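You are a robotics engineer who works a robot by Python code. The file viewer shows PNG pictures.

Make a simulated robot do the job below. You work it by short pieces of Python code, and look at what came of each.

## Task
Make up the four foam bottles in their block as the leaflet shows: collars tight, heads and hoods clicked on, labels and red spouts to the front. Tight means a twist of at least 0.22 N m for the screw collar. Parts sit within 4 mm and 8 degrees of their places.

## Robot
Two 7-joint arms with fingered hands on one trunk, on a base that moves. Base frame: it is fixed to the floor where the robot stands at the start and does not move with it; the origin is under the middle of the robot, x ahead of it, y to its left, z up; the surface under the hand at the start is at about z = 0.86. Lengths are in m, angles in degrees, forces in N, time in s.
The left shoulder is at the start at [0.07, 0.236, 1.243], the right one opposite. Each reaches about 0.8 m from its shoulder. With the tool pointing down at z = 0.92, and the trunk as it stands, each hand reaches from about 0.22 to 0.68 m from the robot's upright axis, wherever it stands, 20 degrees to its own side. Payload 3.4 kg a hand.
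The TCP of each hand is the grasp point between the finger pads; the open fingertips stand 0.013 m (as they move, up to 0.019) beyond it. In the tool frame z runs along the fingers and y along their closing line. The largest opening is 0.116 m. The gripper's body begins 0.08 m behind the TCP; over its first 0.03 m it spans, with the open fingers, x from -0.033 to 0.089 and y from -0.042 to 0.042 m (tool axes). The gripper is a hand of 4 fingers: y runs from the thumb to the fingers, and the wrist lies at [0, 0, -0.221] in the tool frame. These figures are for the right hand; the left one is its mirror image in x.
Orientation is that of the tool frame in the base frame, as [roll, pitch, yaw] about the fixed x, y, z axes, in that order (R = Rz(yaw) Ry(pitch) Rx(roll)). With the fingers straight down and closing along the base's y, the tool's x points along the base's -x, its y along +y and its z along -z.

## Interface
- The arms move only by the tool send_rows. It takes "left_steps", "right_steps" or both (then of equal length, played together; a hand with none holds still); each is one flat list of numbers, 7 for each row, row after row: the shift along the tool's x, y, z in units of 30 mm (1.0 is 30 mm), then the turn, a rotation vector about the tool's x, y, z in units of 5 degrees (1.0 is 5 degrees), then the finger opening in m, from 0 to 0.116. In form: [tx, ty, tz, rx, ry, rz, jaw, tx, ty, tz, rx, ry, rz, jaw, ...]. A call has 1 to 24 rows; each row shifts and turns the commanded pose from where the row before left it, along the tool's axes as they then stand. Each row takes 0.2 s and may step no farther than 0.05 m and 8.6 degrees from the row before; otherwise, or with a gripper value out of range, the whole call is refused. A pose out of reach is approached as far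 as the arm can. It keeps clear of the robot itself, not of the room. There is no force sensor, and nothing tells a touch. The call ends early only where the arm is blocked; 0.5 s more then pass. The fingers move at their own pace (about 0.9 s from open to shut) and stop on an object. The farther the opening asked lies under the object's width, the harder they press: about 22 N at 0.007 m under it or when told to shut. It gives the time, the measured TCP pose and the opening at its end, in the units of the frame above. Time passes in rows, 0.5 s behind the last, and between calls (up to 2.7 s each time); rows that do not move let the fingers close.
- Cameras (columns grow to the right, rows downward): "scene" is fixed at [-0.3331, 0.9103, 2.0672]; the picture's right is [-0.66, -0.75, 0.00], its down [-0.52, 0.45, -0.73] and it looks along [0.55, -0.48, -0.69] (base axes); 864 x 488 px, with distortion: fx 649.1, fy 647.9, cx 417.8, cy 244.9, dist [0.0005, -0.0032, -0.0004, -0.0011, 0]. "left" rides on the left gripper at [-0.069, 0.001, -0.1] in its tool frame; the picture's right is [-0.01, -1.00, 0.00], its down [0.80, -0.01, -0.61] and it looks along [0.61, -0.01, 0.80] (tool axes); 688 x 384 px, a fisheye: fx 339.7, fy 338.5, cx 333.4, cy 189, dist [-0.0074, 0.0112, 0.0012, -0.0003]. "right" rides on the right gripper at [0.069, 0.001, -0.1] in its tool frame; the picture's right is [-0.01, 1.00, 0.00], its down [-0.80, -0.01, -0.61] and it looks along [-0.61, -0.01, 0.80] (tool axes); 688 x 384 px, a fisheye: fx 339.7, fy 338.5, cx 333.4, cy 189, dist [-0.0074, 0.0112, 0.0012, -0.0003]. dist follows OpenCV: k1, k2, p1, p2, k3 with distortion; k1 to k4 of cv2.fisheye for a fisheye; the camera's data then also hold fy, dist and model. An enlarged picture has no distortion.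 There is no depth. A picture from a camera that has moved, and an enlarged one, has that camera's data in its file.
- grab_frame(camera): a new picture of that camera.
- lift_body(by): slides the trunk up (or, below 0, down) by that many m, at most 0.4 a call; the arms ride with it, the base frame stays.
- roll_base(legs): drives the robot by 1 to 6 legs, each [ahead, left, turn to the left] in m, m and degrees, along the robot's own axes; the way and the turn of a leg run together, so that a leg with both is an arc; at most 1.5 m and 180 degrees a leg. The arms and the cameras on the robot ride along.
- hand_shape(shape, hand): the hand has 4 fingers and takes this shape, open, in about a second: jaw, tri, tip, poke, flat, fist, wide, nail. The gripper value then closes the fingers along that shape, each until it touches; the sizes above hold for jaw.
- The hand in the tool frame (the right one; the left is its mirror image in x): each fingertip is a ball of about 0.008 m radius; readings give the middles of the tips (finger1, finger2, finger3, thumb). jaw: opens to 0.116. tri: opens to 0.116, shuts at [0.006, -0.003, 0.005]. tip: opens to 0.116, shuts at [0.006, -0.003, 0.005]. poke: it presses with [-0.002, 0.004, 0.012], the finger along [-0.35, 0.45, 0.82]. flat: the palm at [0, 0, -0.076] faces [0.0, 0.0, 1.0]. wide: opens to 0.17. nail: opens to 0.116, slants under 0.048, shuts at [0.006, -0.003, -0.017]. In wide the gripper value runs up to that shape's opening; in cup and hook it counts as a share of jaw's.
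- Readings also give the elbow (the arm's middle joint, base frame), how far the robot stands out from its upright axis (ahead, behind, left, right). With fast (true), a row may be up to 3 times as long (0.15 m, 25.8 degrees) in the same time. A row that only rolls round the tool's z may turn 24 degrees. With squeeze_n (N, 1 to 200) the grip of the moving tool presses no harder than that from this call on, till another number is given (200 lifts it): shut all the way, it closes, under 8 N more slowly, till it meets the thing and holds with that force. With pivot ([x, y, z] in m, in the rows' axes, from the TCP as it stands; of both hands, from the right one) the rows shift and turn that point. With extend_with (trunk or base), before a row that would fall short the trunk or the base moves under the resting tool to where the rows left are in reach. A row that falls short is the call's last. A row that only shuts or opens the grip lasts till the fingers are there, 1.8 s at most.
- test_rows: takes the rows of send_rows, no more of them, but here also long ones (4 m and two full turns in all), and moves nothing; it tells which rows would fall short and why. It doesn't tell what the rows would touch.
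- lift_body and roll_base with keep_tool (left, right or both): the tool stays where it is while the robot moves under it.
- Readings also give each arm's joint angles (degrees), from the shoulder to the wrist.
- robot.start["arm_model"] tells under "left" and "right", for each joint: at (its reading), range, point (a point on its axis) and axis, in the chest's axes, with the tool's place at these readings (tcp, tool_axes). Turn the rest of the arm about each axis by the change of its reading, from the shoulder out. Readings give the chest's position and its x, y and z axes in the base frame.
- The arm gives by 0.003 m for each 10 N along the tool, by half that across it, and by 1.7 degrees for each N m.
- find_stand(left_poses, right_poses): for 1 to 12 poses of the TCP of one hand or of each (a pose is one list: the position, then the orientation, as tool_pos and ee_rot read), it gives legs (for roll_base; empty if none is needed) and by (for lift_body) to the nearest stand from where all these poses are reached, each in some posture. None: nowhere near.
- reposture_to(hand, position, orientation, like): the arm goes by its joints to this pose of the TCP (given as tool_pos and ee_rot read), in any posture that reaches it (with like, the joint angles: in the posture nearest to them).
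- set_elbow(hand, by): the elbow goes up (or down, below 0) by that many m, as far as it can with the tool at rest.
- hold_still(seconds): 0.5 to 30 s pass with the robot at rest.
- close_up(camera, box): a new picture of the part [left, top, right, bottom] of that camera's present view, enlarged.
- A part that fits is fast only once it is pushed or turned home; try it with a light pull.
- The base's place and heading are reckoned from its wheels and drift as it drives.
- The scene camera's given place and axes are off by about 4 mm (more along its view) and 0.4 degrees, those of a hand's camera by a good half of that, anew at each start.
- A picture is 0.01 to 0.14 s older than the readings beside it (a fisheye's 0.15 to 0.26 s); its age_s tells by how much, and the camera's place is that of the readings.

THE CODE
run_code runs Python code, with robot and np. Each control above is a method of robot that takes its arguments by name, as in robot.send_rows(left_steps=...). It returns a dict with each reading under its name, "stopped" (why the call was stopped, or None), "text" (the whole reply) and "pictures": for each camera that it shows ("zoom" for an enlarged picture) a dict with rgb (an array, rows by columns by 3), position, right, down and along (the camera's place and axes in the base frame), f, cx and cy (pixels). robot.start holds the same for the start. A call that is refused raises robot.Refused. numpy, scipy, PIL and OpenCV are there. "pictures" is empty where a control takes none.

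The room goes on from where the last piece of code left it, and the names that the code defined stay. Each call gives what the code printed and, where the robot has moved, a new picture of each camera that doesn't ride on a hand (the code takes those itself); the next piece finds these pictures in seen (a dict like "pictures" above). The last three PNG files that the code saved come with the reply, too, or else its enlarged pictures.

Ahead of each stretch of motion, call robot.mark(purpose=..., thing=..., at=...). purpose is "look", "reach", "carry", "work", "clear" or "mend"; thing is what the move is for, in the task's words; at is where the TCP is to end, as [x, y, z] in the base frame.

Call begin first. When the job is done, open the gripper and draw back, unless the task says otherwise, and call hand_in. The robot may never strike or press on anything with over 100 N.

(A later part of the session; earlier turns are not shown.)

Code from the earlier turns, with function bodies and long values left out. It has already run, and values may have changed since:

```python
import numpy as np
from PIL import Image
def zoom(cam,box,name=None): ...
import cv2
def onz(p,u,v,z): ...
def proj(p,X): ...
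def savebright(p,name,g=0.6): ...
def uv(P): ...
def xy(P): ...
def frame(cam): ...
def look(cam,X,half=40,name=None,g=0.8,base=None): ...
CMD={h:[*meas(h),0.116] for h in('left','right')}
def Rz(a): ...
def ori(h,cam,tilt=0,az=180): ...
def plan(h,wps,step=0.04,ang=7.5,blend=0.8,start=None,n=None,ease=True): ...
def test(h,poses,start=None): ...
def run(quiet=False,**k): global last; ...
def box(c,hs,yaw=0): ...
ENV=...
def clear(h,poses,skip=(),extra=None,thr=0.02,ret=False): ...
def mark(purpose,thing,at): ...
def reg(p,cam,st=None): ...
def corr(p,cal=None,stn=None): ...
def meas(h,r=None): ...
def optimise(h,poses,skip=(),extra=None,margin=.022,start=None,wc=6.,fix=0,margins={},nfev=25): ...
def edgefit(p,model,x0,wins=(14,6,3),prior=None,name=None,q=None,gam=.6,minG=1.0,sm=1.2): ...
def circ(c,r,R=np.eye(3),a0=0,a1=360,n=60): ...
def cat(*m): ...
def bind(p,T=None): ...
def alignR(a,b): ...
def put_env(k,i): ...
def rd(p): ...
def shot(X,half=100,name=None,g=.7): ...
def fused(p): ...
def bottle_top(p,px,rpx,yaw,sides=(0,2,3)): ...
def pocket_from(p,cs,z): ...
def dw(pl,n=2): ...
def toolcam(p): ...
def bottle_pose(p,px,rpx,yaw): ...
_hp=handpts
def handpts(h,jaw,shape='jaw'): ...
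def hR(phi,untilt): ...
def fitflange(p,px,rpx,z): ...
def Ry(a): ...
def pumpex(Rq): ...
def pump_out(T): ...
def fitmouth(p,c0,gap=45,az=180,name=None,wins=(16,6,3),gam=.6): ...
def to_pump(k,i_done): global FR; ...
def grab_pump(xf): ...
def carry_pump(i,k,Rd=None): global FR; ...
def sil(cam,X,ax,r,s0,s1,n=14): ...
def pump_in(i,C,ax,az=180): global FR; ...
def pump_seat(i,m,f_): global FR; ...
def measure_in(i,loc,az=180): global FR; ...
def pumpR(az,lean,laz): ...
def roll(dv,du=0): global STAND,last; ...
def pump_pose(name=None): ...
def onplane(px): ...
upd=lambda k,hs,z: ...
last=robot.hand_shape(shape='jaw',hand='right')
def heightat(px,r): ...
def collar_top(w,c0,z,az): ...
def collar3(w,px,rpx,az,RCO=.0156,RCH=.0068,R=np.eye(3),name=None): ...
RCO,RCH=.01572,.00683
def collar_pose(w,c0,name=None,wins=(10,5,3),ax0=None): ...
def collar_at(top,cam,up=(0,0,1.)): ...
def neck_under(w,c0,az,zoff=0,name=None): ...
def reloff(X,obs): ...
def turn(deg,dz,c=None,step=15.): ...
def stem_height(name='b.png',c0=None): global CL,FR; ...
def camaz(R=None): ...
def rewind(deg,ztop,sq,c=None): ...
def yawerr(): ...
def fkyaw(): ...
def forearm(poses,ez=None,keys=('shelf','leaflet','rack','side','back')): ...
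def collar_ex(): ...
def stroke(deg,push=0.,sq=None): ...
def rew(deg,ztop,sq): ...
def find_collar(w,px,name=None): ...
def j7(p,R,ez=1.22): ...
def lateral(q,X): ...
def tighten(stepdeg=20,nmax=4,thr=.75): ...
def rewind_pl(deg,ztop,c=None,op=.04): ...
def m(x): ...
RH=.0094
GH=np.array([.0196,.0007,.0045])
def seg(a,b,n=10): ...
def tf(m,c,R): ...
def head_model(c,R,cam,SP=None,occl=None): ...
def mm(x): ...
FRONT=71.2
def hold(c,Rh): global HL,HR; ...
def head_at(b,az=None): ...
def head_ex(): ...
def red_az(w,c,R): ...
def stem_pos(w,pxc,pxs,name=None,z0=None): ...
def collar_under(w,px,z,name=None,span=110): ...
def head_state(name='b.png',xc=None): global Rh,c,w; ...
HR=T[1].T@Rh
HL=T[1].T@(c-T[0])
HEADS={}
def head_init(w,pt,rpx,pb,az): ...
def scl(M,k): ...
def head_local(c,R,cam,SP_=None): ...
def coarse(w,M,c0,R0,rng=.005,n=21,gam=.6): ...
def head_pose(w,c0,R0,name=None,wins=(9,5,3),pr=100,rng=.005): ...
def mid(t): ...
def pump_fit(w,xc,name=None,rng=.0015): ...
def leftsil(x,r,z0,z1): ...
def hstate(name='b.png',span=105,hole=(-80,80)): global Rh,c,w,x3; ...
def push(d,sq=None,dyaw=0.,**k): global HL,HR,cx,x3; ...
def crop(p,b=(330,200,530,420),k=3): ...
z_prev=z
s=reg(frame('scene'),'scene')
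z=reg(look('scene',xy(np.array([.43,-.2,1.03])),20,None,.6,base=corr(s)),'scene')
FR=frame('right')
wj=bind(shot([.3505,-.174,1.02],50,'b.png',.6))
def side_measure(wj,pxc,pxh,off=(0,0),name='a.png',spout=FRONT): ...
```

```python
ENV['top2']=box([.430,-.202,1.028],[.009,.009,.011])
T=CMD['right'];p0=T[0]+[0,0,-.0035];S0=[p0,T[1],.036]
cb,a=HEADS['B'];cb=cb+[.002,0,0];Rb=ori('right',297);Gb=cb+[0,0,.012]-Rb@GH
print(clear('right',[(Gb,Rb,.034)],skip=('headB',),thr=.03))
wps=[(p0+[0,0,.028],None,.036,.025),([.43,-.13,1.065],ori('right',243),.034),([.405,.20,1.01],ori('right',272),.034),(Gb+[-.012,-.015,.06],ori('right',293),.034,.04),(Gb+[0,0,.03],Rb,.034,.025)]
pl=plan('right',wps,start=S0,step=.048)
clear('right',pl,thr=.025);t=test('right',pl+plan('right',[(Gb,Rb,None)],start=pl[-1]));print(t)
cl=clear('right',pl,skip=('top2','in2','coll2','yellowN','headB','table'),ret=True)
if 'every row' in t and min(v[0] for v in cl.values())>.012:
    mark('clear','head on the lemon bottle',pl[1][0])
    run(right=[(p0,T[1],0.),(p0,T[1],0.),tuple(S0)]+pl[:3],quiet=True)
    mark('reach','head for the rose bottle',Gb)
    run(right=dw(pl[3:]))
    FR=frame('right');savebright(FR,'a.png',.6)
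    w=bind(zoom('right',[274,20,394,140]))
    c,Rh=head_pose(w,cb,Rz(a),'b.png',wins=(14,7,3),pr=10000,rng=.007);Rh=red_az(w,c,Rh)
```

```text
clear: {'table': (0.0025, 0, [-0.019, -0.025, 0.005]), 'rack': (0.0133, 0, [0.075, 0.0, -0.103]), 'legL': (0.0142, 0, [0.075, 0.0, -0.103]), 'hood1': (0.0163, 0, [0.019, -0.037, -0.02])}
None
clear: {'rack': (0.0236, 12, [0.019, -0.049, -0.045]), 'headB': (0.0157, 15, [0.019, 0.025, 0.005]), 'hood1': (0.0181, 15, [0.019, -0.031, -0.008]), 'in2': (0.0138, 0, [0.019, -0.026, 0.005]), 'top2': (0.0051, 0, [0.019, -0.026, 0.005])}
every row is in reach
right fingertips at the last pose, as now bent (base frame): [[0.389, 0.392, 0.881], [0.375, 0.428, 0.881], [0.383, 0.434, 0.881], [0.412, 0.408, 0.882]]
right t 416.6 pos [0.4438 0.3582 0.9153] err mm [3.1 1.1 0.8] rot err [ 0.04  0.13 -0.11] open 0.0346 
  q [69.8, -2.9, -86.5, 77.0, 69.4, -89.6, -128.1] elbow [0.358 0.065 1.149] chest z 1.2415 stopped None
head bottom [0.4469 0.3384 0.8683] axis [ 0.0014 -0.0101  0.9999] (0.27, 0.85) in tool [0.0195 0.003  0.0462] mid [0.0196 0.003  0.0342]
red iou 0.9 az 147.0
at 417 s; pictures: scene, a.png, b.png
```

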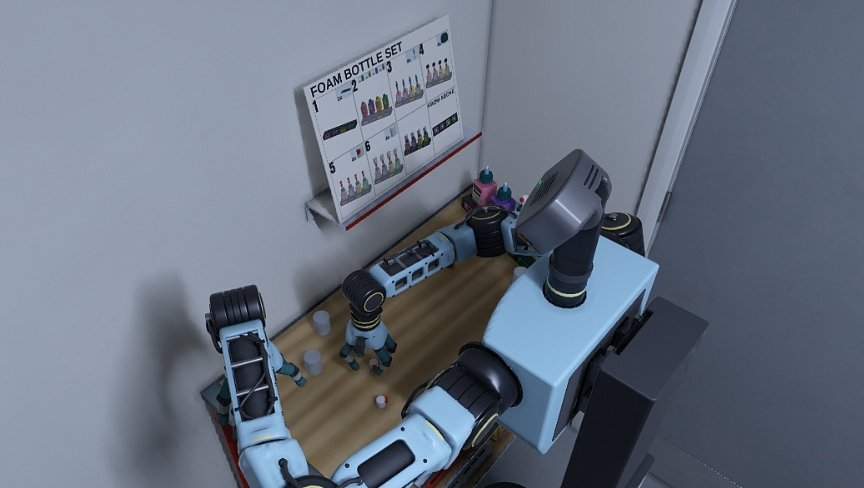

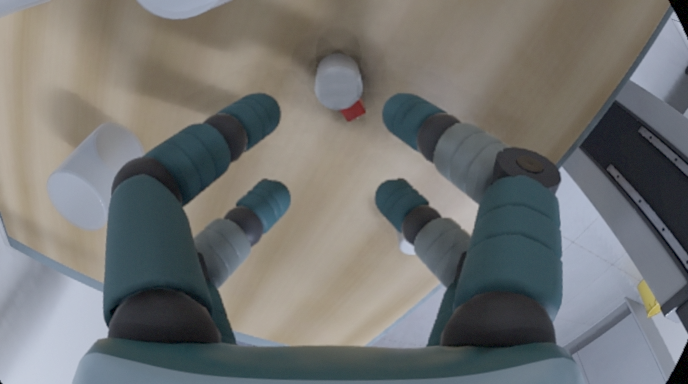

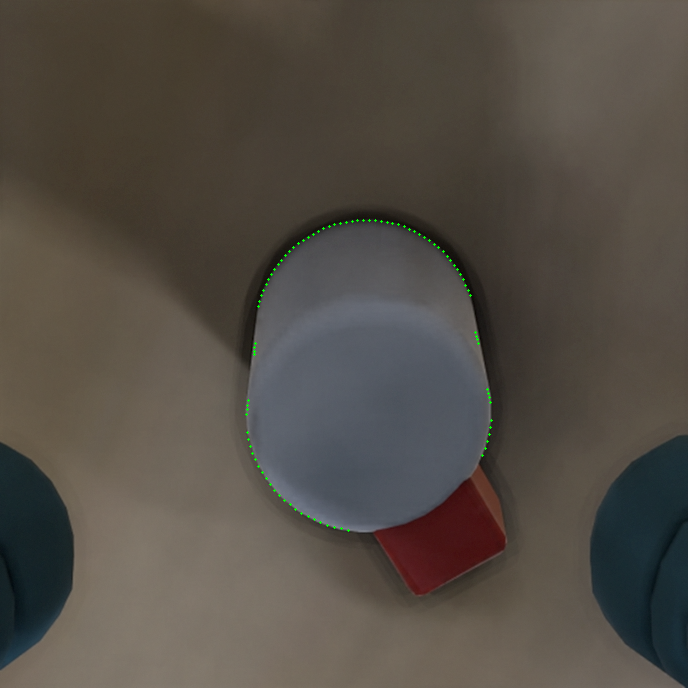

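```python
def grab_head(cb,Rh0,R,h=.012):
    global w,c,Rh
    G=cb+[0,0,h]-R@GH
    run(right=dw(plan('right',[(G,R,.034)],step=.016),2))
    w=bind(zoom('right',[264,40,404,180]));c,Rh=head_pose(w,cb,Rh0,'a.png',wins=(9,5,3),pr=10000,rng=.004)
    d=R.T@(c+[0,0,h]-G)-GH;print('off mm',(d*1000).round(1));pl=[]
    if abs(d[0])>.001 or abs(d[1])>.0018: G=G+R@np.array([d[0],d[1],0]);pl=[(G,R,.034)]*2
    run(right=pl+[(G,R,0.)]*3,squeeze_n=14);print(last['right_fingertips'])
    w=bind(zoom('right',[264,40,404,180]));c,Rh=head_pose(w,c,Rh,'b.png',wins=(12,6,3),pr=100,rng=.004);Rh=red_az(w,c,Rh)
grab_head(c,Rz(camaz(Rh)),Rb)
```

```text
right t 417.6 pos [0.4405 0.3562 0.8845] err mm [ 2.  -0.1 -0.3] rot err [-0.    0.22 -0.11] open 0.0346 
  q [67.0, -2.9, -88.7, 75.0, 67.2, -86.4, -129.0] elbow [0.352 0.064 1.136] chest z 1.2415 stopped None
head bottom [0.4466 0.3401 0.8694] axis [ 0.002  -0.0158  0.9999] (0.27, 0.82) in tool [0.018  0.0002 0.0154] mid [0.0182 0.0003 0.0034]
off mm [-1.6 -0.5 -1.1]
right t 419.8 pos [0.4413 0.3576 0.8853] err mm [ 3.  -0.3  0.5] rot err [-0.    0.22 -0.11] open 0.0103 
  q [67.0, -3.2, -88.7, 74.8, 67.2, -86.4, -129.0] elbow [0.349 0.063 1.133] chest z 1.2415 stopped None
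[[0.0191, 0.0167, 0.0043], [-0.0195, 0.0046, 0.005], [-0.0191, -0.0081, 0.0044], [0.0183, -0.0155, 0.004]]
head bottom [0.4451 0.3402 0.8693] axis [-0.0328 -0.0056  0.9994] (0.23, 0.9) in tool [0.0188 0.0019 0.0155] mid [0.0187 0.0023 0.0035]
red iou 0.85 az 144.5
at 420 s; pictures: scene, a.png, b.png
```

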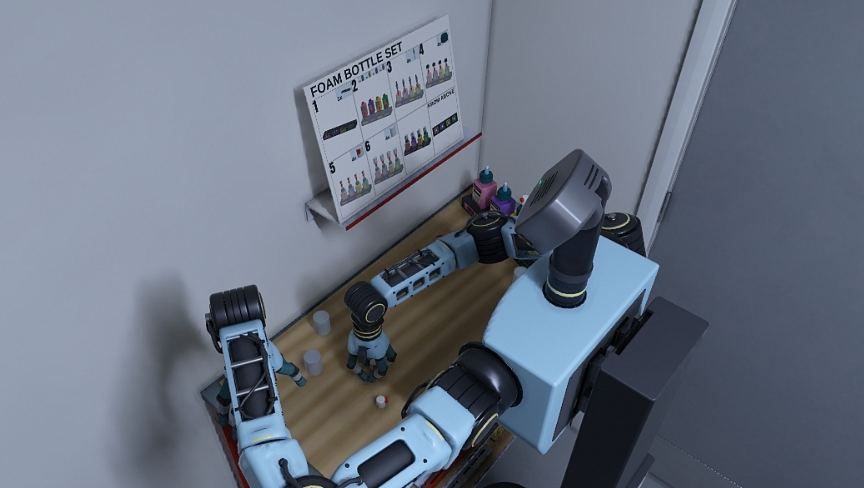

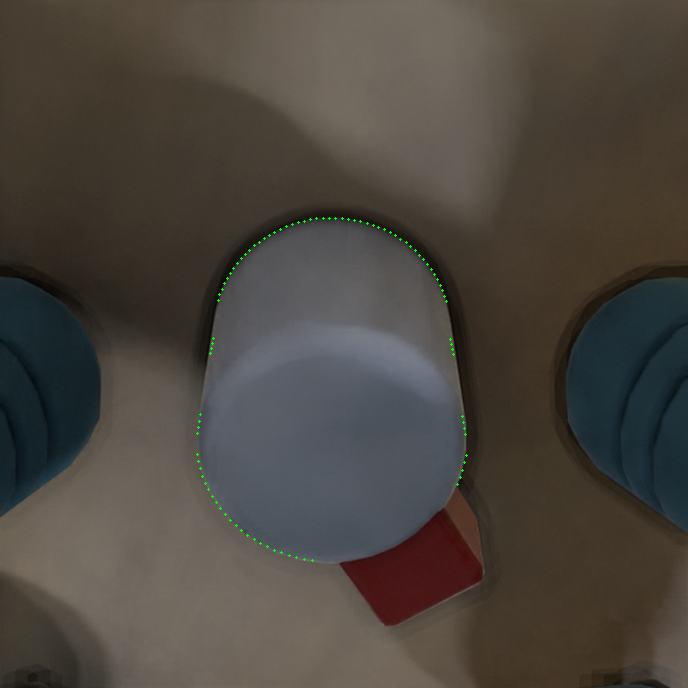

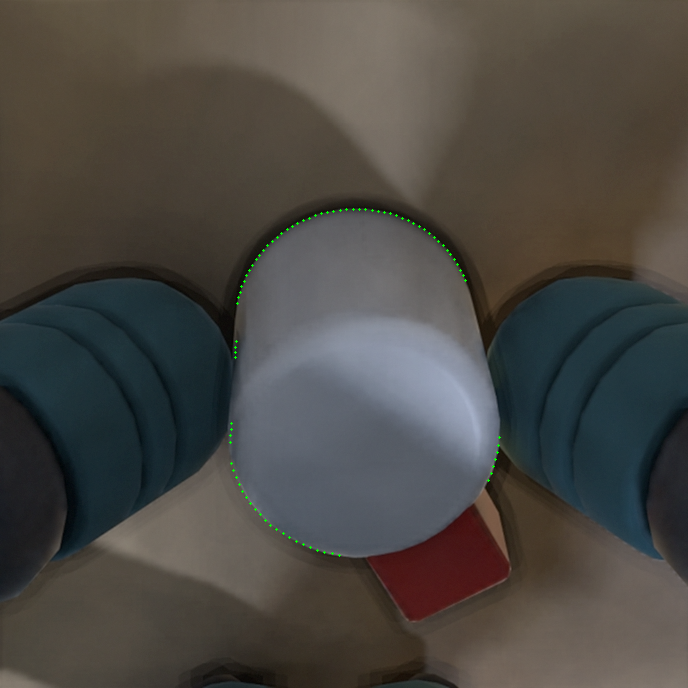

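```python
hold(c,Rh);ENV.pop('headB',None);T=CMD['right']
RO0=np.array([.5905,-.2555])
for zb in (1.056,1.04,1.034,1.017):
    E=head_at([*RO0,zb]);print(zb,camaz(E[1]),E[0]);clear('right',[(*E,0.)],thr=.03);
E=head_at([*RO0,1.0355]);forearm([(*E,0.)],ez=1.23)
wps=[(T[0]+[-.008,0,.04],None,0.,.025),([.405,.22,1.0],ori('right',280),0.),([.42,-.10,1.075],ori('right',236),0.),([.47,-.235,1.075],ori('right',226),0.),([.555,-.262,1.06],E[1],0.,.035),(E[0],E[1],0.,.025)]
pl=plan('right',wps,step=.048)
pl=optimise('right',pl,extra=head_ex(),fix=2,margin=.022,margins={'in0':.008,'in1':.012,'coll0':.01,'top2':.015,'table':.005,'hood1':.015})
clear('right',pl,extra=head_ex(),thr=.025);forearm(pl[-10:],ez=1.23);t=test('right',pl);print(t)
for p,R,j in pl[-8:]: print(p.round(3),round(camaz(R)),R[:,2].round(2))
```

```text
1.056 -136.31817058539207 [ 0.6057 -0.2444  1.0716]
clear: {'shelf': (0.0079, 0, [-0.019, 0.028, -0.09]), 'in0': (0.0293, 0, [0.019, -0.008, 0.005])}
1.04 -136.31817058539207 [ 0.6057 -0.2444  1.0556]
clear: {'shelf': (0.0083, 0, [-0.019, 0.028, -0.11]), 'in0': (0.0134, 0, [0.019, -0.008, 0.005])}
1.034 -136.31817058539207 [ 0.6057 -0.2444  1.0496]
clear: {'shelf': (0.0088, 0, [-0.019, 0.028, -0.11]), 'in0': (0.0075, 0, [0.019, -0.008, 0.005])}
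1.017 -136.31817058539207 [ 0.6057 -0.2444  1.0326]
clear: {'shelf': (0.0169, 0, [-0.019, 0.028, -0.11]), 'pinkN': (0.0222, 0, [0.019, -0.008, 0.005]), 'in0': (-0.0093, 0, [0.019, 0.008, 0.005]), 'coll0': (0.0132, 0, [0.019, -0.008, 0.005])}
forearm {'shelf': (0.043, 0), 'leaflet': (0.016, 0), 'rack': (0.249, 0), 'side': (0.065, 0), 'back': (0.045, 0)} 
 qmin [  82.   28.    4.   18.    1. -103. -162.] qmax [  82.   28.    4.   18.    1. -103. -162.] end [  82.   28.    4.   18.    1. -103. -162.]
max step 0.048 6.3 rows 21
clear: {'shelf': (0.0085, 20, [-0.019, 0.028, -0.11]), 'table': (0.0108, 0, [0.019, 0.002, 0.006]), 'rack': (0.0197, 0, [0.075, 0.0, -0.103]), 'legL': (0.0232, 0, [0.075, 0.0, -0.103]), 'hood1': (0.0211, 0, [0.019, -0.036, -0.032]), 'in0': (0.005, 20, [0.019, 0.002, 0.006]), 'top2': (0.0208, 13, [0.019, 0.002, 0.006])}
forearm {'shelf': (0.043, 9), 'leaflet': (0.016, 9), 'rack': (0.249, 9), 'side': (0.033, 6), 'back': (0.045, 9)} 
 qmin [  59.   28.  -65.   18.    1. -106. -163.] qmax [  82.   83.    4.  120.   93. -101. -111.] end [  82.   28.    4.   18.    1. -103. -162.]
every row is in reach
right fingertips at the last pose, as now bent (base frame): [[0.609, -0.163, 1.048], [0.642, -0.14, 1.047], [0.653, -0.149, 1.048], [0.634, -0.183, 1.047]]
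[ 0.443 -0.168  1.076] -129 [-0.    0.02 -1.  ]
[ 0.46  -0.213  1.076] -132 [-0.    0.03 -1.  ]
[ 0.483 -0.244  1.074] -134 [-0.    0.04 -1.  ]
[ 0.514 -0.257  1.068] -135 [-0.01  0.06 -1.  ]
[ 0.545 -0.267  1.063] -136 [-0.01  0.07 -1.  ]
[ 0.571 -0.264  1.058] -136 [-0.02  0.07 -1.  ]
[ 0.594 -0.254  1.054] -136 [-0.02  0.06 -1.  ]
[ 0.606 -0.244  1.051] -136 [-0.01  0.03 -1.  ]
at 420 s; pictures: scene
```

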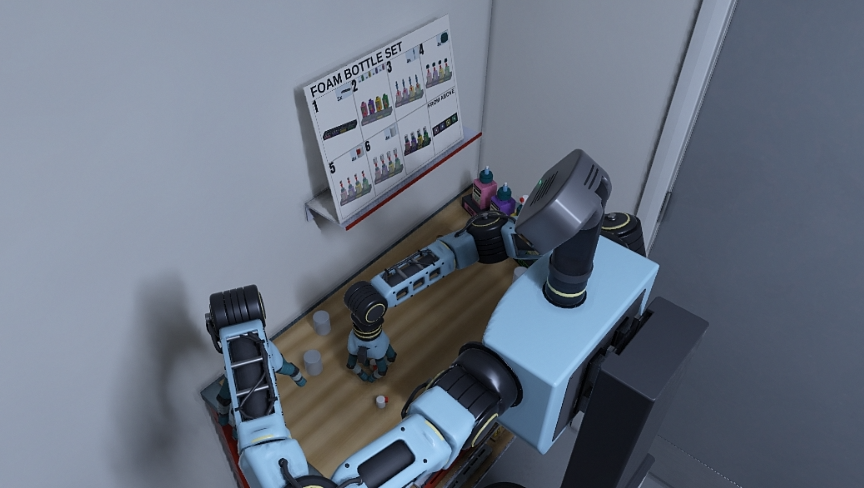

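```python
LV=np.array([.511,-.229])
E=head_at([*LV,1.052]);print(camaz(E[1]))
wps=[(T[0]+[-.008,0,.04],None,0.,.025),([.405,.22,1.0],ori('right',280),0.),([.44,-.10,1.07],ori('right',236),0.),(E[0]+[-.035,.012,.004],E[1],0.),(E[0],E[1],0.,.03)]
pl=plan('right',wps,step=.048)
clear('right',pl+[(*head_at([*LV,1.015]),0.)],extra=head_ex(),thr=.03);forearm(pl[-6:],ez=1.23);t=test('right',pl);print(t)
cl=clear('right',pl,extra=head_ex(),skip=('table',),ret=True)
if 'every row' in t and min(v[0] for v in cl.values())>.012:
    mark('carry','head for the lavender bottle',E[0])
    run(right=dw(pl));print(last['right_fingertips'])
    w=bind(zoom('right',[249,0,419,170]));T=CMD['right']
    c,Rh=head_pose(w,T[0]+T[1]@HL,T[1]@HR,'b.png',rng=.002);Rh=red_az(w,c,Rh)
    s=reg(frame('scene'),'scene');z=reg(look('scene',xy(np.array([.509,-.23,1.04])),30,'c.png',.7,base=corr(s)),'scene')
    FR=frame('right');wj=bind(shot([.430,-.202,1.02],50,'a.png',.6))
```

```text
-136.31817058539207
clear: {'shelf': (-0.0012, 17, [-0.032, 0.0, -0.14]), 'table': (0.0107, 0, [0.019, 0.002, 0.006]), 'rack': (0.0196, 0, [0.075, 0.0, -0.103]), 'legL': (0.0232, 0, [0.075, 0.0, -0.103]), 'hood1': (0.021, 0, [0.019, -0.036, -0.032]), 'purpleN': (0.0165, 17, [0.019, 0.002, 0.006]), 'in1': (-0.0155, 17, [0.019, 0.002, 0.006]), 'coll1': (0.0075, 17, [0.019, 0.002, 0.006]), 'top2': (0.0269, 13, [0.019, 0.002, 0.006])}
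forearm {'shelf': (0.079, 5), 'leaflet': (0.045, 5), 'rack': (0.271, 0), 'side': (0.071, 1), 'back': (0.132, 5)} 
 qmin [  72.   67.  -67.   73.   84. -103. -129.] qmax [  80.   78.  -61.  117.   91. -100. -111.] end [  80.   67.  -67.   73.   84. -103. -129.]
every row is in reach
right fingertips at the last pose, as now bent (base frame): [[0.527, -0.148, 1.064], [0.56, -0.126, 1.063], [0.57, -0.134, 1.064], [0.552, -0.168, 1.063]]
right t 424.6 pos [ 0.5276 -0.2168  1.0673] err mm [ 1.4  1.1 -0.3] rot err [ 0.   -0.18 -0.09] open 0.0099 
  q [74.5, 66.1, -59.9, 73.7, 81.2, -103.9, -129.0] elbow [ 0.231 -0.218  1.226] chest z 1.2443 stopped None
[[0.0197, 0.0162, 0.0044], [-0.0185, 0.0027, 0.0046], [-0.0185, -0.0075, 0.0037], [0.0189, -0.0131, 0.0035]]
head bottom [ 0.5114 -0.2289  1.0511] axis [0.0255 0.0427 0.9988] (0.19, 0.95) in tool [0.0184 0.0017 0.0164] mid [0.0177 0.0022 0.0044]
red iou 0.83 az 70.7
at 425 s; pictures: scene, b.png, c.png, a.png
```

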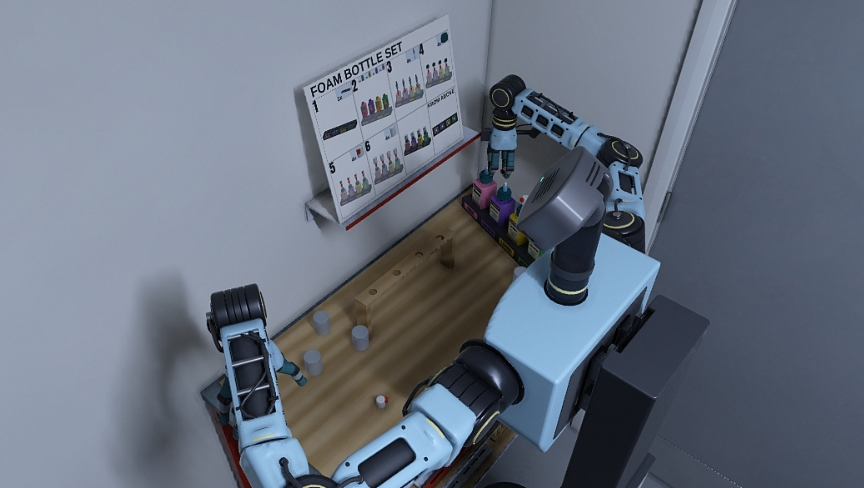

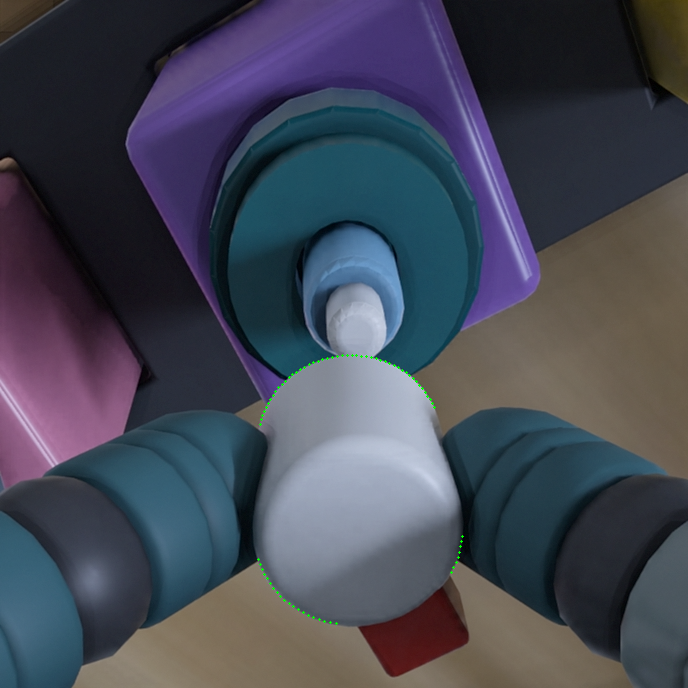

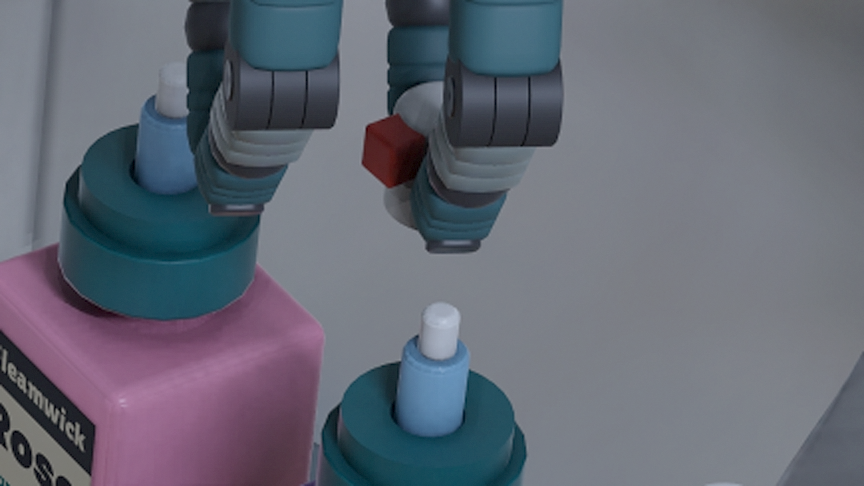

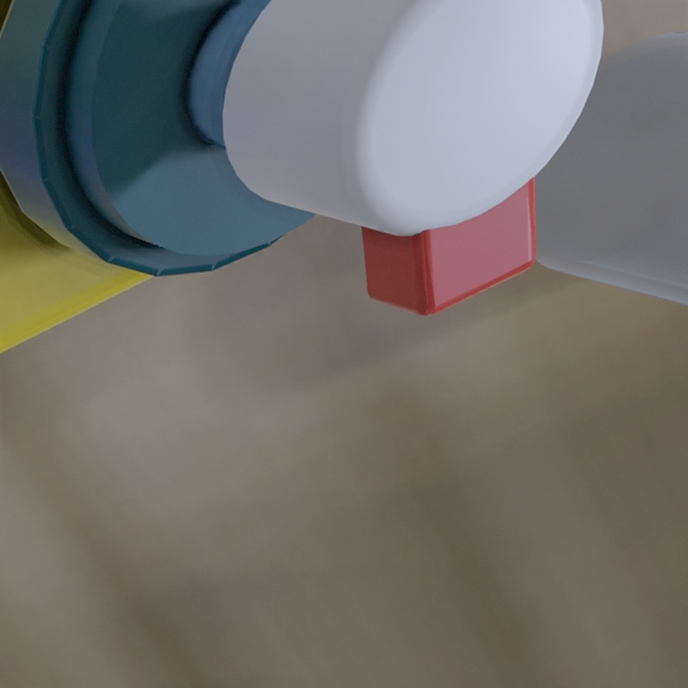

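```python
T=CMD['right'];zb=reg(look('scene',xy(np.array([.555,-.195,1.19])),36,None,.7,base=corr(s)),'scene');q=corr(zb)
im=(255*(np.asarray(zb['rgb'])/255)**.6).astype('uint8').copy()
def dot(X,col,r=2):
    for u_,v_ in proj(q,xy(np.atleast_2d(X))): cv2.circle(im,(int(u_),int(v_)),r,col,-1)
pm,Rm_=meas('right');off=np.array([-.002,-.001,0])
for x_ in (-.03,-.05):
    for y_ in (-.012,.012):
        for z_ in (-.125,-.155): dot(T[0]+off+T[1]@[x_,y_,z_],(0,255,0))
cS_,hS,_=ENV['shelf']
for zz in(-1,1): dot(cS_+hS*[-1,-1,zz],(255,255,0));dot(cS_+hS*[-1,-1,zz]+[0,.02,0],(255,255,0));dot(cS_+hS*[-1,-1,zz]+[.02,0,0],(0,255,255))
Image.fromarray(im).save('a.png');print(cS_,hS)
```

```text
[0.632 0.047 1.174] [0.067 0.239 0.009]
at 425 s; pictures: a.png
```

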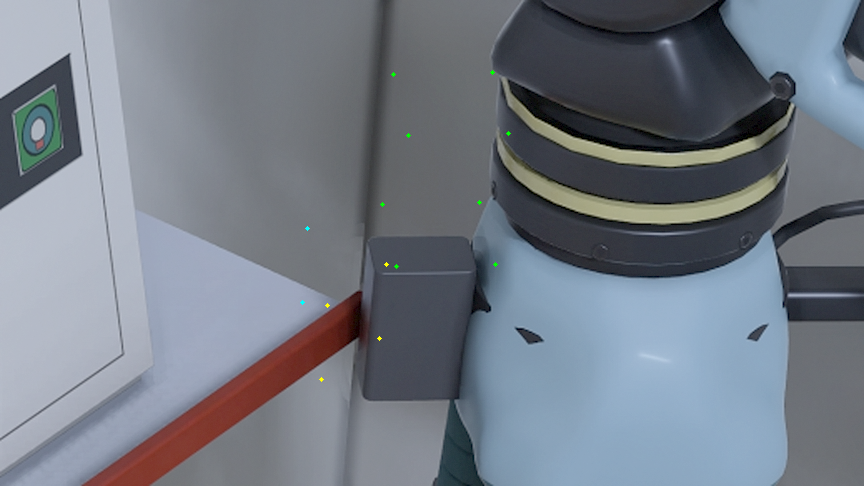

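```python
_hp0=_hp
def _hp(h,jaw,shape='jaw'):
    L=_hp0(h,jaw);k=np.argmin(np.abs(L[:,:3]-[-.032,0,-.14]).sum(1));L=np.delete(L,k,0)
    return np.vstack([L[:-1],[[-.046,0,-.098,.009],[-.046,0,-.113,.009]],L[-1:]])
def collar_fit(w,px,z0=1.005,span=130,name='a.png'):
    q=corr(w);cam=uv(q['position']);c0=uv(onz(q,*px,z0));az=np.degrees(np.arctan2(*(cam-c0)[1::-1]))
    M=cat(circ([0,0,0],RCO,a0=az+45,a1=az+span,n=30),circ([0,0,0],RCO,a0=az-span,a1=az-45,n=30),circ([0,0,0],RCH,a0=az-85,a1=az+85,n=50))
    x,ql=edgefit(w,lambda x:tf(M,np.array(x),np.eye(3)),coarse(w,M,c0,np.eye(3),.0015,13,gam=.5),wins=(6,4,3),gam=.5,name=name);print('collar',x,ql);return x
x3=collar_fit(w,(348,268));pp=pump_fit(w,x3,'b.png');poff=pp-x3[:2]
qs=corr(z);ls=lateral(qs,c);lh=lateral(corr(w),c)
hb,q1=edgefit(z,lambda x:circ([x[0],x[1],c[2]],RH,a0=10,a1=85,n=30),uv(onz(qs,432,200,c[2]))[:2],wins=(8,4,3),name='c.png',gam=.8)
st_=uv(onz(qs,441,312,1.027))[:2];print(hb,q1,st_,'scene stem-head lateral',(st_-hb)@ls*1000,'hand',(pp-c[:2])@ls*1000,(pp-c[:2])*1000)
hold(c,alignR([0,0,1],Rh[:,2])@Rz(camaz(Rh)))
E0=head_at([*(c[:2]+(pp-c[:2])*.5),c[2]-.002]);E=head_at([*pp,x3[2]+.0236+.004])
pl=plan('right',[(*E0,0.,.004),(*E,0.,.01)],blend=.2,ang=3)
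clear('right',[tuple(CMD['right'])]+pl,thr=.02);clear('right',pl,thr=.02)
```

```text
collar [ 0.5076 -0.2306  1.0072] (0.3, 0.68)
pump [ 0.5077 -0.2301] (0.55, 0.94) off collar [0.1 0.5]
[ 0.5099 -0.2287] (0.12, 0.93) [ 0.5067 -0.2299] scene stem-head lateral -3.3326041476959136 hand -3.8319667489811784 [-3.7511 -1.2059]
clear: {'shelf': (-0.0051, 0, [-0.046, 0.0, -0.113]), 'in1': (0.0089, 4, [0.019, -0.008, 0.005])}
clear: {'shelf': (-0.0028, 0, [-0.046, 0.0, -0.113]), 'in1': (0.0089, 3, [0.019, -0.008, 0.005])}
at 425 s; pictures: a.png, b.png, c.png
```

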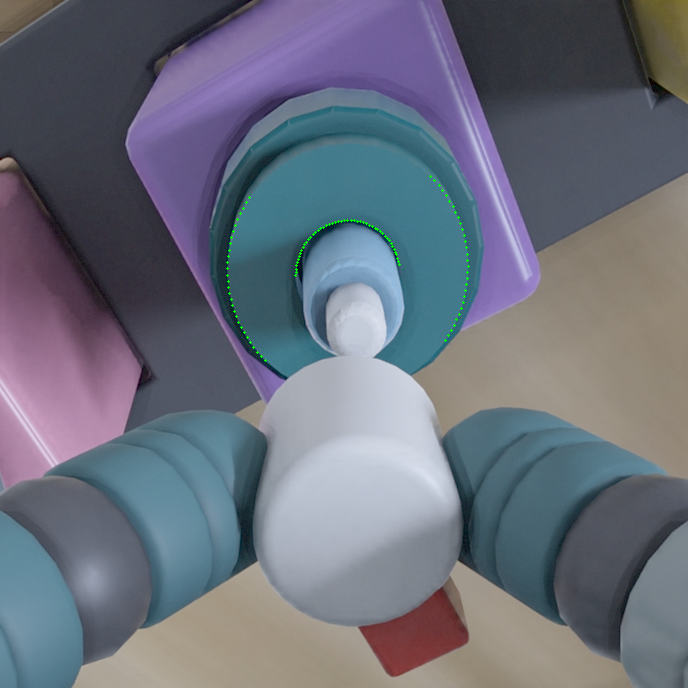

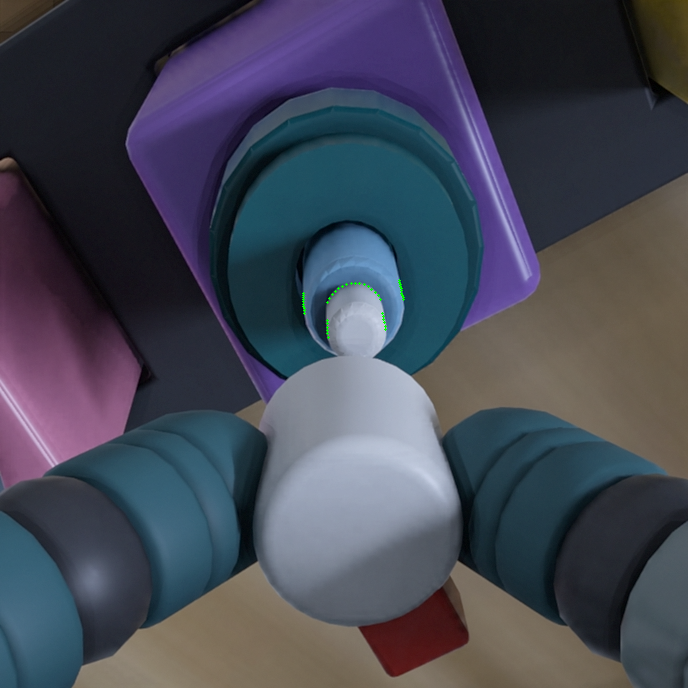

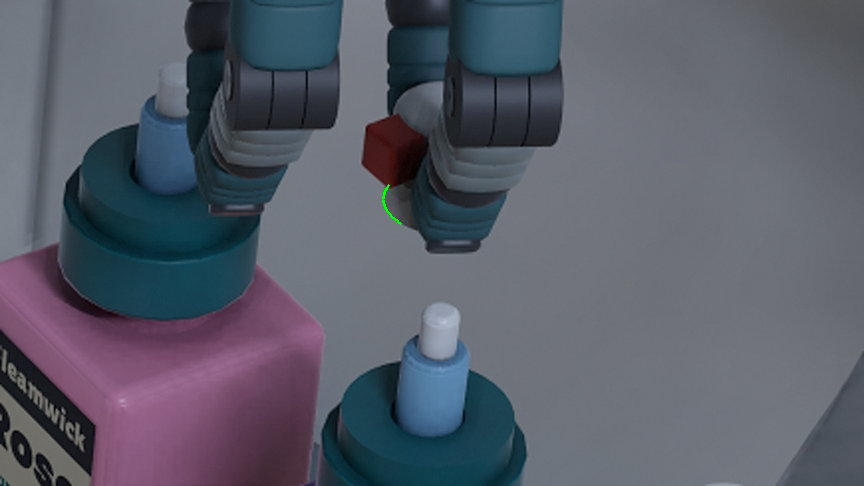

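```python
tg=c[:2]+[-.0034,-.0010]
E0=head_at([*tg,c[2]-.002]);E=head_at([*tg,1.0335])
pl=plan('right',[(*E0,0.,.004),(*E,0.,.01)],blend=.2,ang=3)
run(right=dw(pl));print(last['right_fingertips'])
def align_check(stem_z=1.027):
    global w,c,Rh,x3,z
    w=bind(zoom('right',[249,0,419,170]));T=CMD['right']
    c,Rh=head_pose(w,T[0]+T[1]@HL,T[1]@HR,'b.png',rng=.002);Rh=red_az(w,c,Rh)
    q=corr(w);cam=uv(q['position']);az=np.degrees(np.arctan2(*(cam-x3)[1::-1]))
    M=cat(circ([0,0,0],RCO,a0=az+45,a1=az+115,n=30),circ([0,0,0],RCO,a0=az-115,a1=az-45,n=30),circ([0,0,0],RCH,a0=az-80,a1=az+80,n=50))
    x3,ql=edgefit(w,lambda x:tf(M,np.array(x),np.eye(3)),coarse(w,M,x3,np.eye(3),.003,25,gam=.5),wins=(6,4,3),gam=.5,name='a.png');print('collar',x3,ql,'stem-head mm',((x3[:2]+poff-c[:2])*1000).round(1),'gap',(c[2]-x3[2]-.0236)*1000)
    s=reg(frame('scene'),'scene');z=reg(look('scene',xy(np.array([*x3[:2],1.03])),27,'c.png',.6,base=corr(s)),'scene')
align_check()
```

```text
right t 425.8 pos [ 0.5218 -0.2197  1.0496] err mm [-0.4 -0.2 -1.2] rot err [ 0.29  0.16 -0.13] open 0.0097 
  q [71.0, 68.7, -59.1, 74.8, 84.3, -99.9, -130.4] elbow [ 0.217 -0.225  1.22 ] chest z 1.2443 stopped None
[[0.0197, 0.0162, 0.0044], [-0.0185, 0.0027, 0.0046], [-0.0185, -0.0075, 0.0037], [0.0189, -0.0131, 0.0035]]
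head bottom [ 0.5081 -0.2299  1.0336] axis [ 0.0002 -0.0045  1.    ] (0.21, 1.0) in tool [0.0184 0.0016 0.0163] mid [0.0178 0.0021 0.0043]
red iou 0.84 az 71.2
collar [ 0.5092 -0.2305  1.0051] (0.45, 0.62) stem-head mm [1.3 0. ] gap 4.86378725222265
at 426 s; pictures: scene, b.png, a.png, c.png
```

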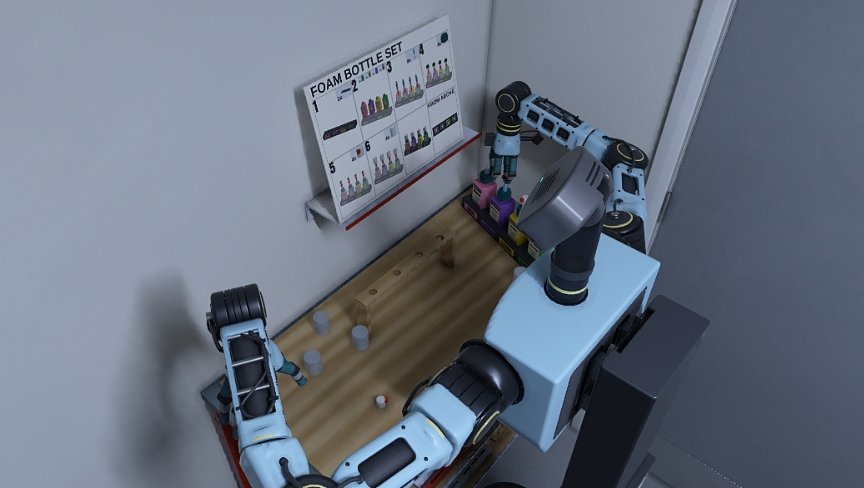

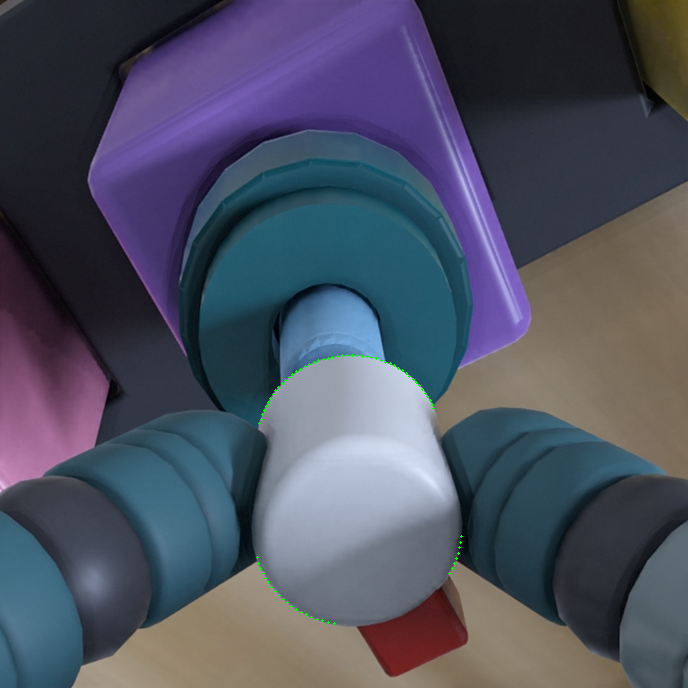

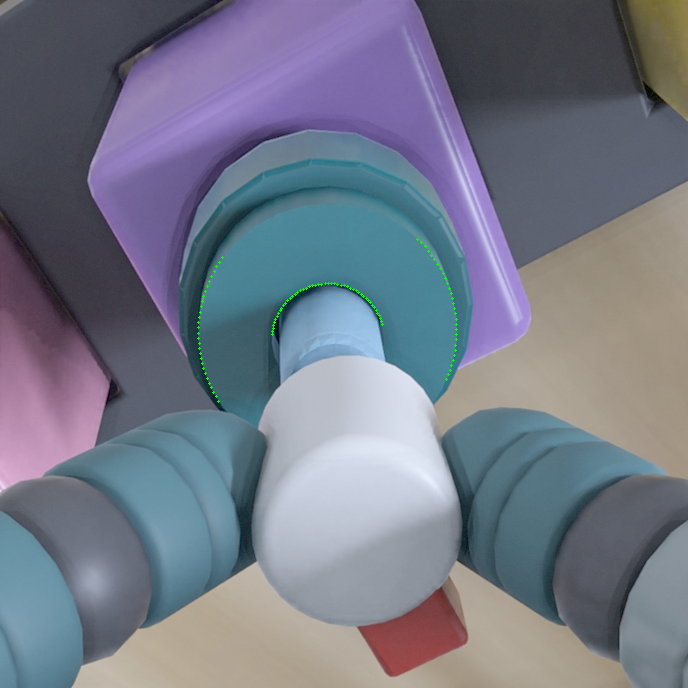

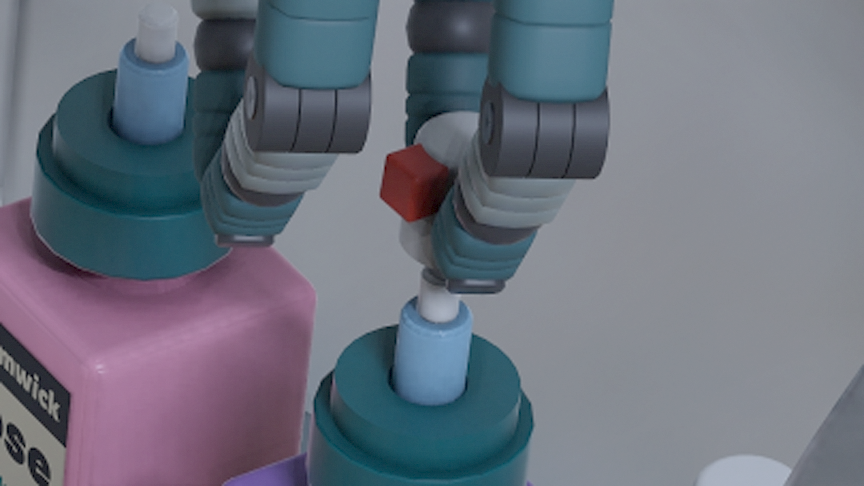

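```python
hold(c,Rh);tg=c[:2]+[.0016,.0003]
E1=head_at([*tg,c[2]-.001]);E2=head_at([*tg,c[2]-.0048]);E3=head_at([*tg,c[2]-.0085])
run(right=dw([(*E1,0.),(*E1,0.),(*E2,0.),(*E3,0.)],2))
hstate()
s=reg(frame('scene'),'scene');z=reg(look('scene',xy(np.array([.509,-.23,1.03])),27,'c.png',.6,base=corr(s)),'scene')
```

```text
right t 427.1 pos [ 0.5236 -0.2187  1.0424] err mm [-0.2  0.4  0.1] rot err [ 0.19 -0.18 -0.16] open 0.0097 
  q [70.1, 68.7, -59.3, 75.1, 83.9, -98.6, -130.2] elbow [ 0.217 -0.222  1.218] chest z 1.2443 stopped None
head bottom [ 0.5096 -0.2297  1.0251] axis [-0.0002 -0.0008  1.    ] (0.23, 1.0) in tool [0.0184 0.0016 0.0162] mid [0.0178 0.0021 0.0043]
red iou 0.83 az 71.2
collar [ 0.5087 -0.2305  1.0043] (0.6, 0.58) head over collar 20.9 mm offset [1.  0.8] [[0.0197, 0.0162, 0.0044], [-0.0185, 0.0027, 0.0046], [-0.0185, -0.0075, 0.0037], [0.0189, -0.0131, 0.0035]]
at 427 s; pictures: scene, b.png, a.png, c.png
```

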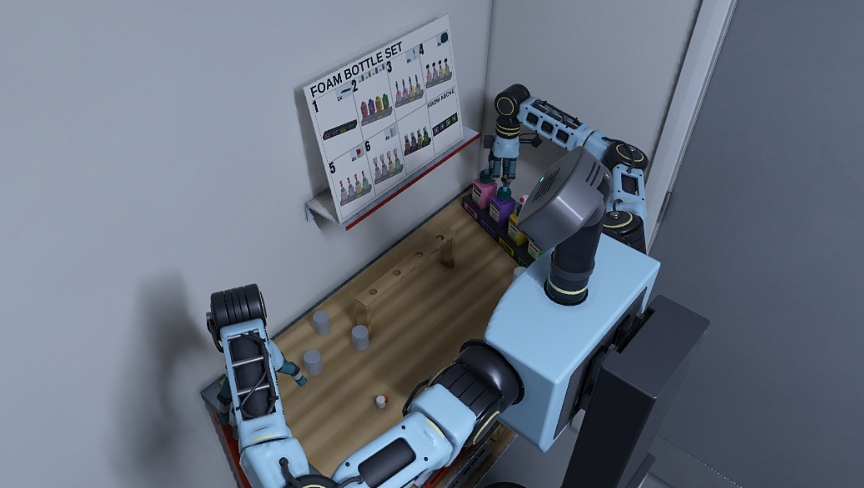

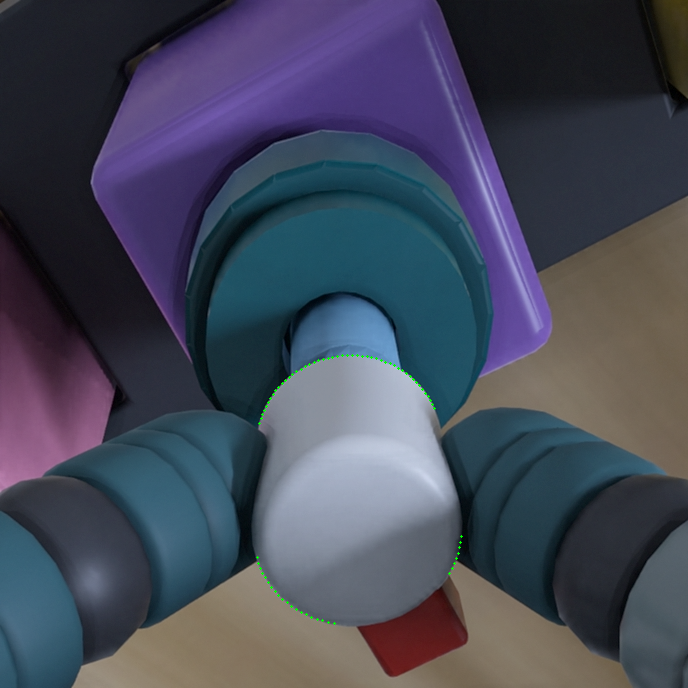

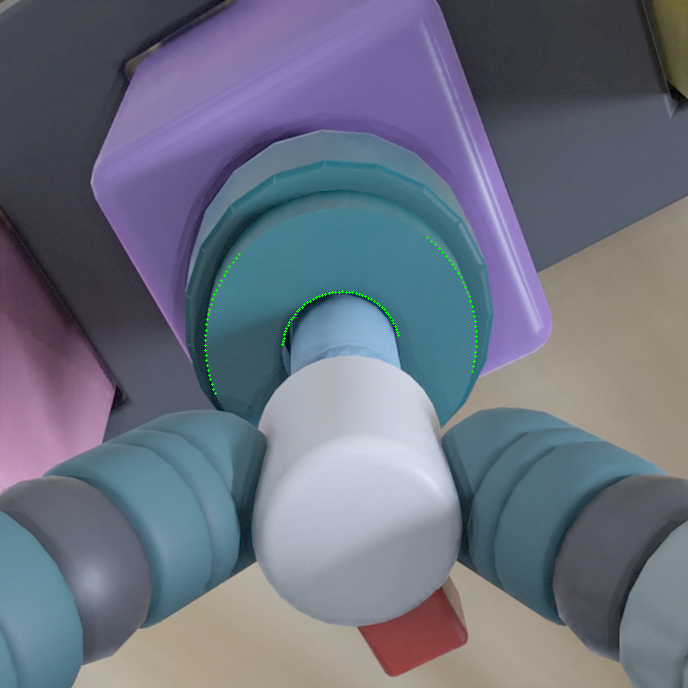

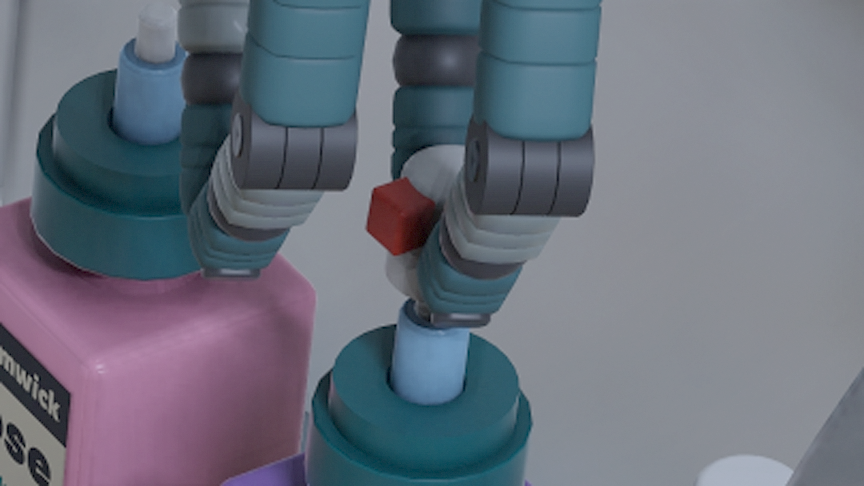

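```python
mark('work','head on the lavender bottle',CMD['right'][0]+[0,0,-.014])
push(.008,22)
print(meas('right')[0][2]-CMD['right'][0][2])
if (c[2]-x3[2])<.018:
    push(.0085)
s=reg(frame('scene'),'scene');z=reg(look('scene',xy(np.array([.509,-.23,1.03])),27,'c.png',.6,base=corr(s)),'scene')
```

```text
right t 428.2 pos [ 0.5235 -0.2188  1.0374] err mm [-0.4  0.3  3.1] rot err [-0.02 -0.1  -0.17] open 0.0097 
  q [69.5, 68.7, -59.4, 75.1, 83.7, -98.0, -130.3] elbow [ 0.218 -0.222  1.217] chest z 1.245 stopped None
head bottom [ 0.5101 -0.2298  1.0182] axis [-0.0215 -0.0336  0.9992] (0.23, 1.0) in tool [0.0181 0.0013 0.0151] mid [0.0179 0.0017 0.0031]
red iou 0.85 az 70.2
collar [ 0.5098 -0.2304  1.0011] (0.63, 0.6) head over collar 17.2 mm offset [0.2 0.7] [[0.0191, 0.0156, 0.003], [-0.0185, 0.0027, 0.0046], [-0.0185, -0.0075, 0.0037], [0.0189, -0.0131, 0.0035]]
0.003122379478346149
right t 429.3 pos [ 0.5243 -0.2175  1.0324] err mm [0.4 1.6 6.6] rot err [-0.16 -0.1  -0.17] open 0.0096 
  q [68.8, 68.6, -59.5, 75.2, 83.6, -97.3, -130.3] elbow [ 0.219 -0.223  1.215] chest z 1.245 stopped None
head bottom [ 0.5099 -0.23    1.0098] axis [0.0172 0.0012 0.9999] (0.21, 1.0) in tool [0.0184 0.0013 0.0151] mid [0.0176 0.0017 0.0031]
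red iou 0.82 az 70.7
collar [ 0.5096 -0.2308  0.9977] (0.73, 0.58) head over collar 12.0 mm offset [0.3 0.8] [[0.0191, 0.0156, 0.003], [-0.0185, 0.0027, 0.0046], [-0.0185, -0.0075, 0.0037], [0.0189, -0.0131, 0.0035]]
at 429 s; pictures: scene, b.png, a.png, c.png
```

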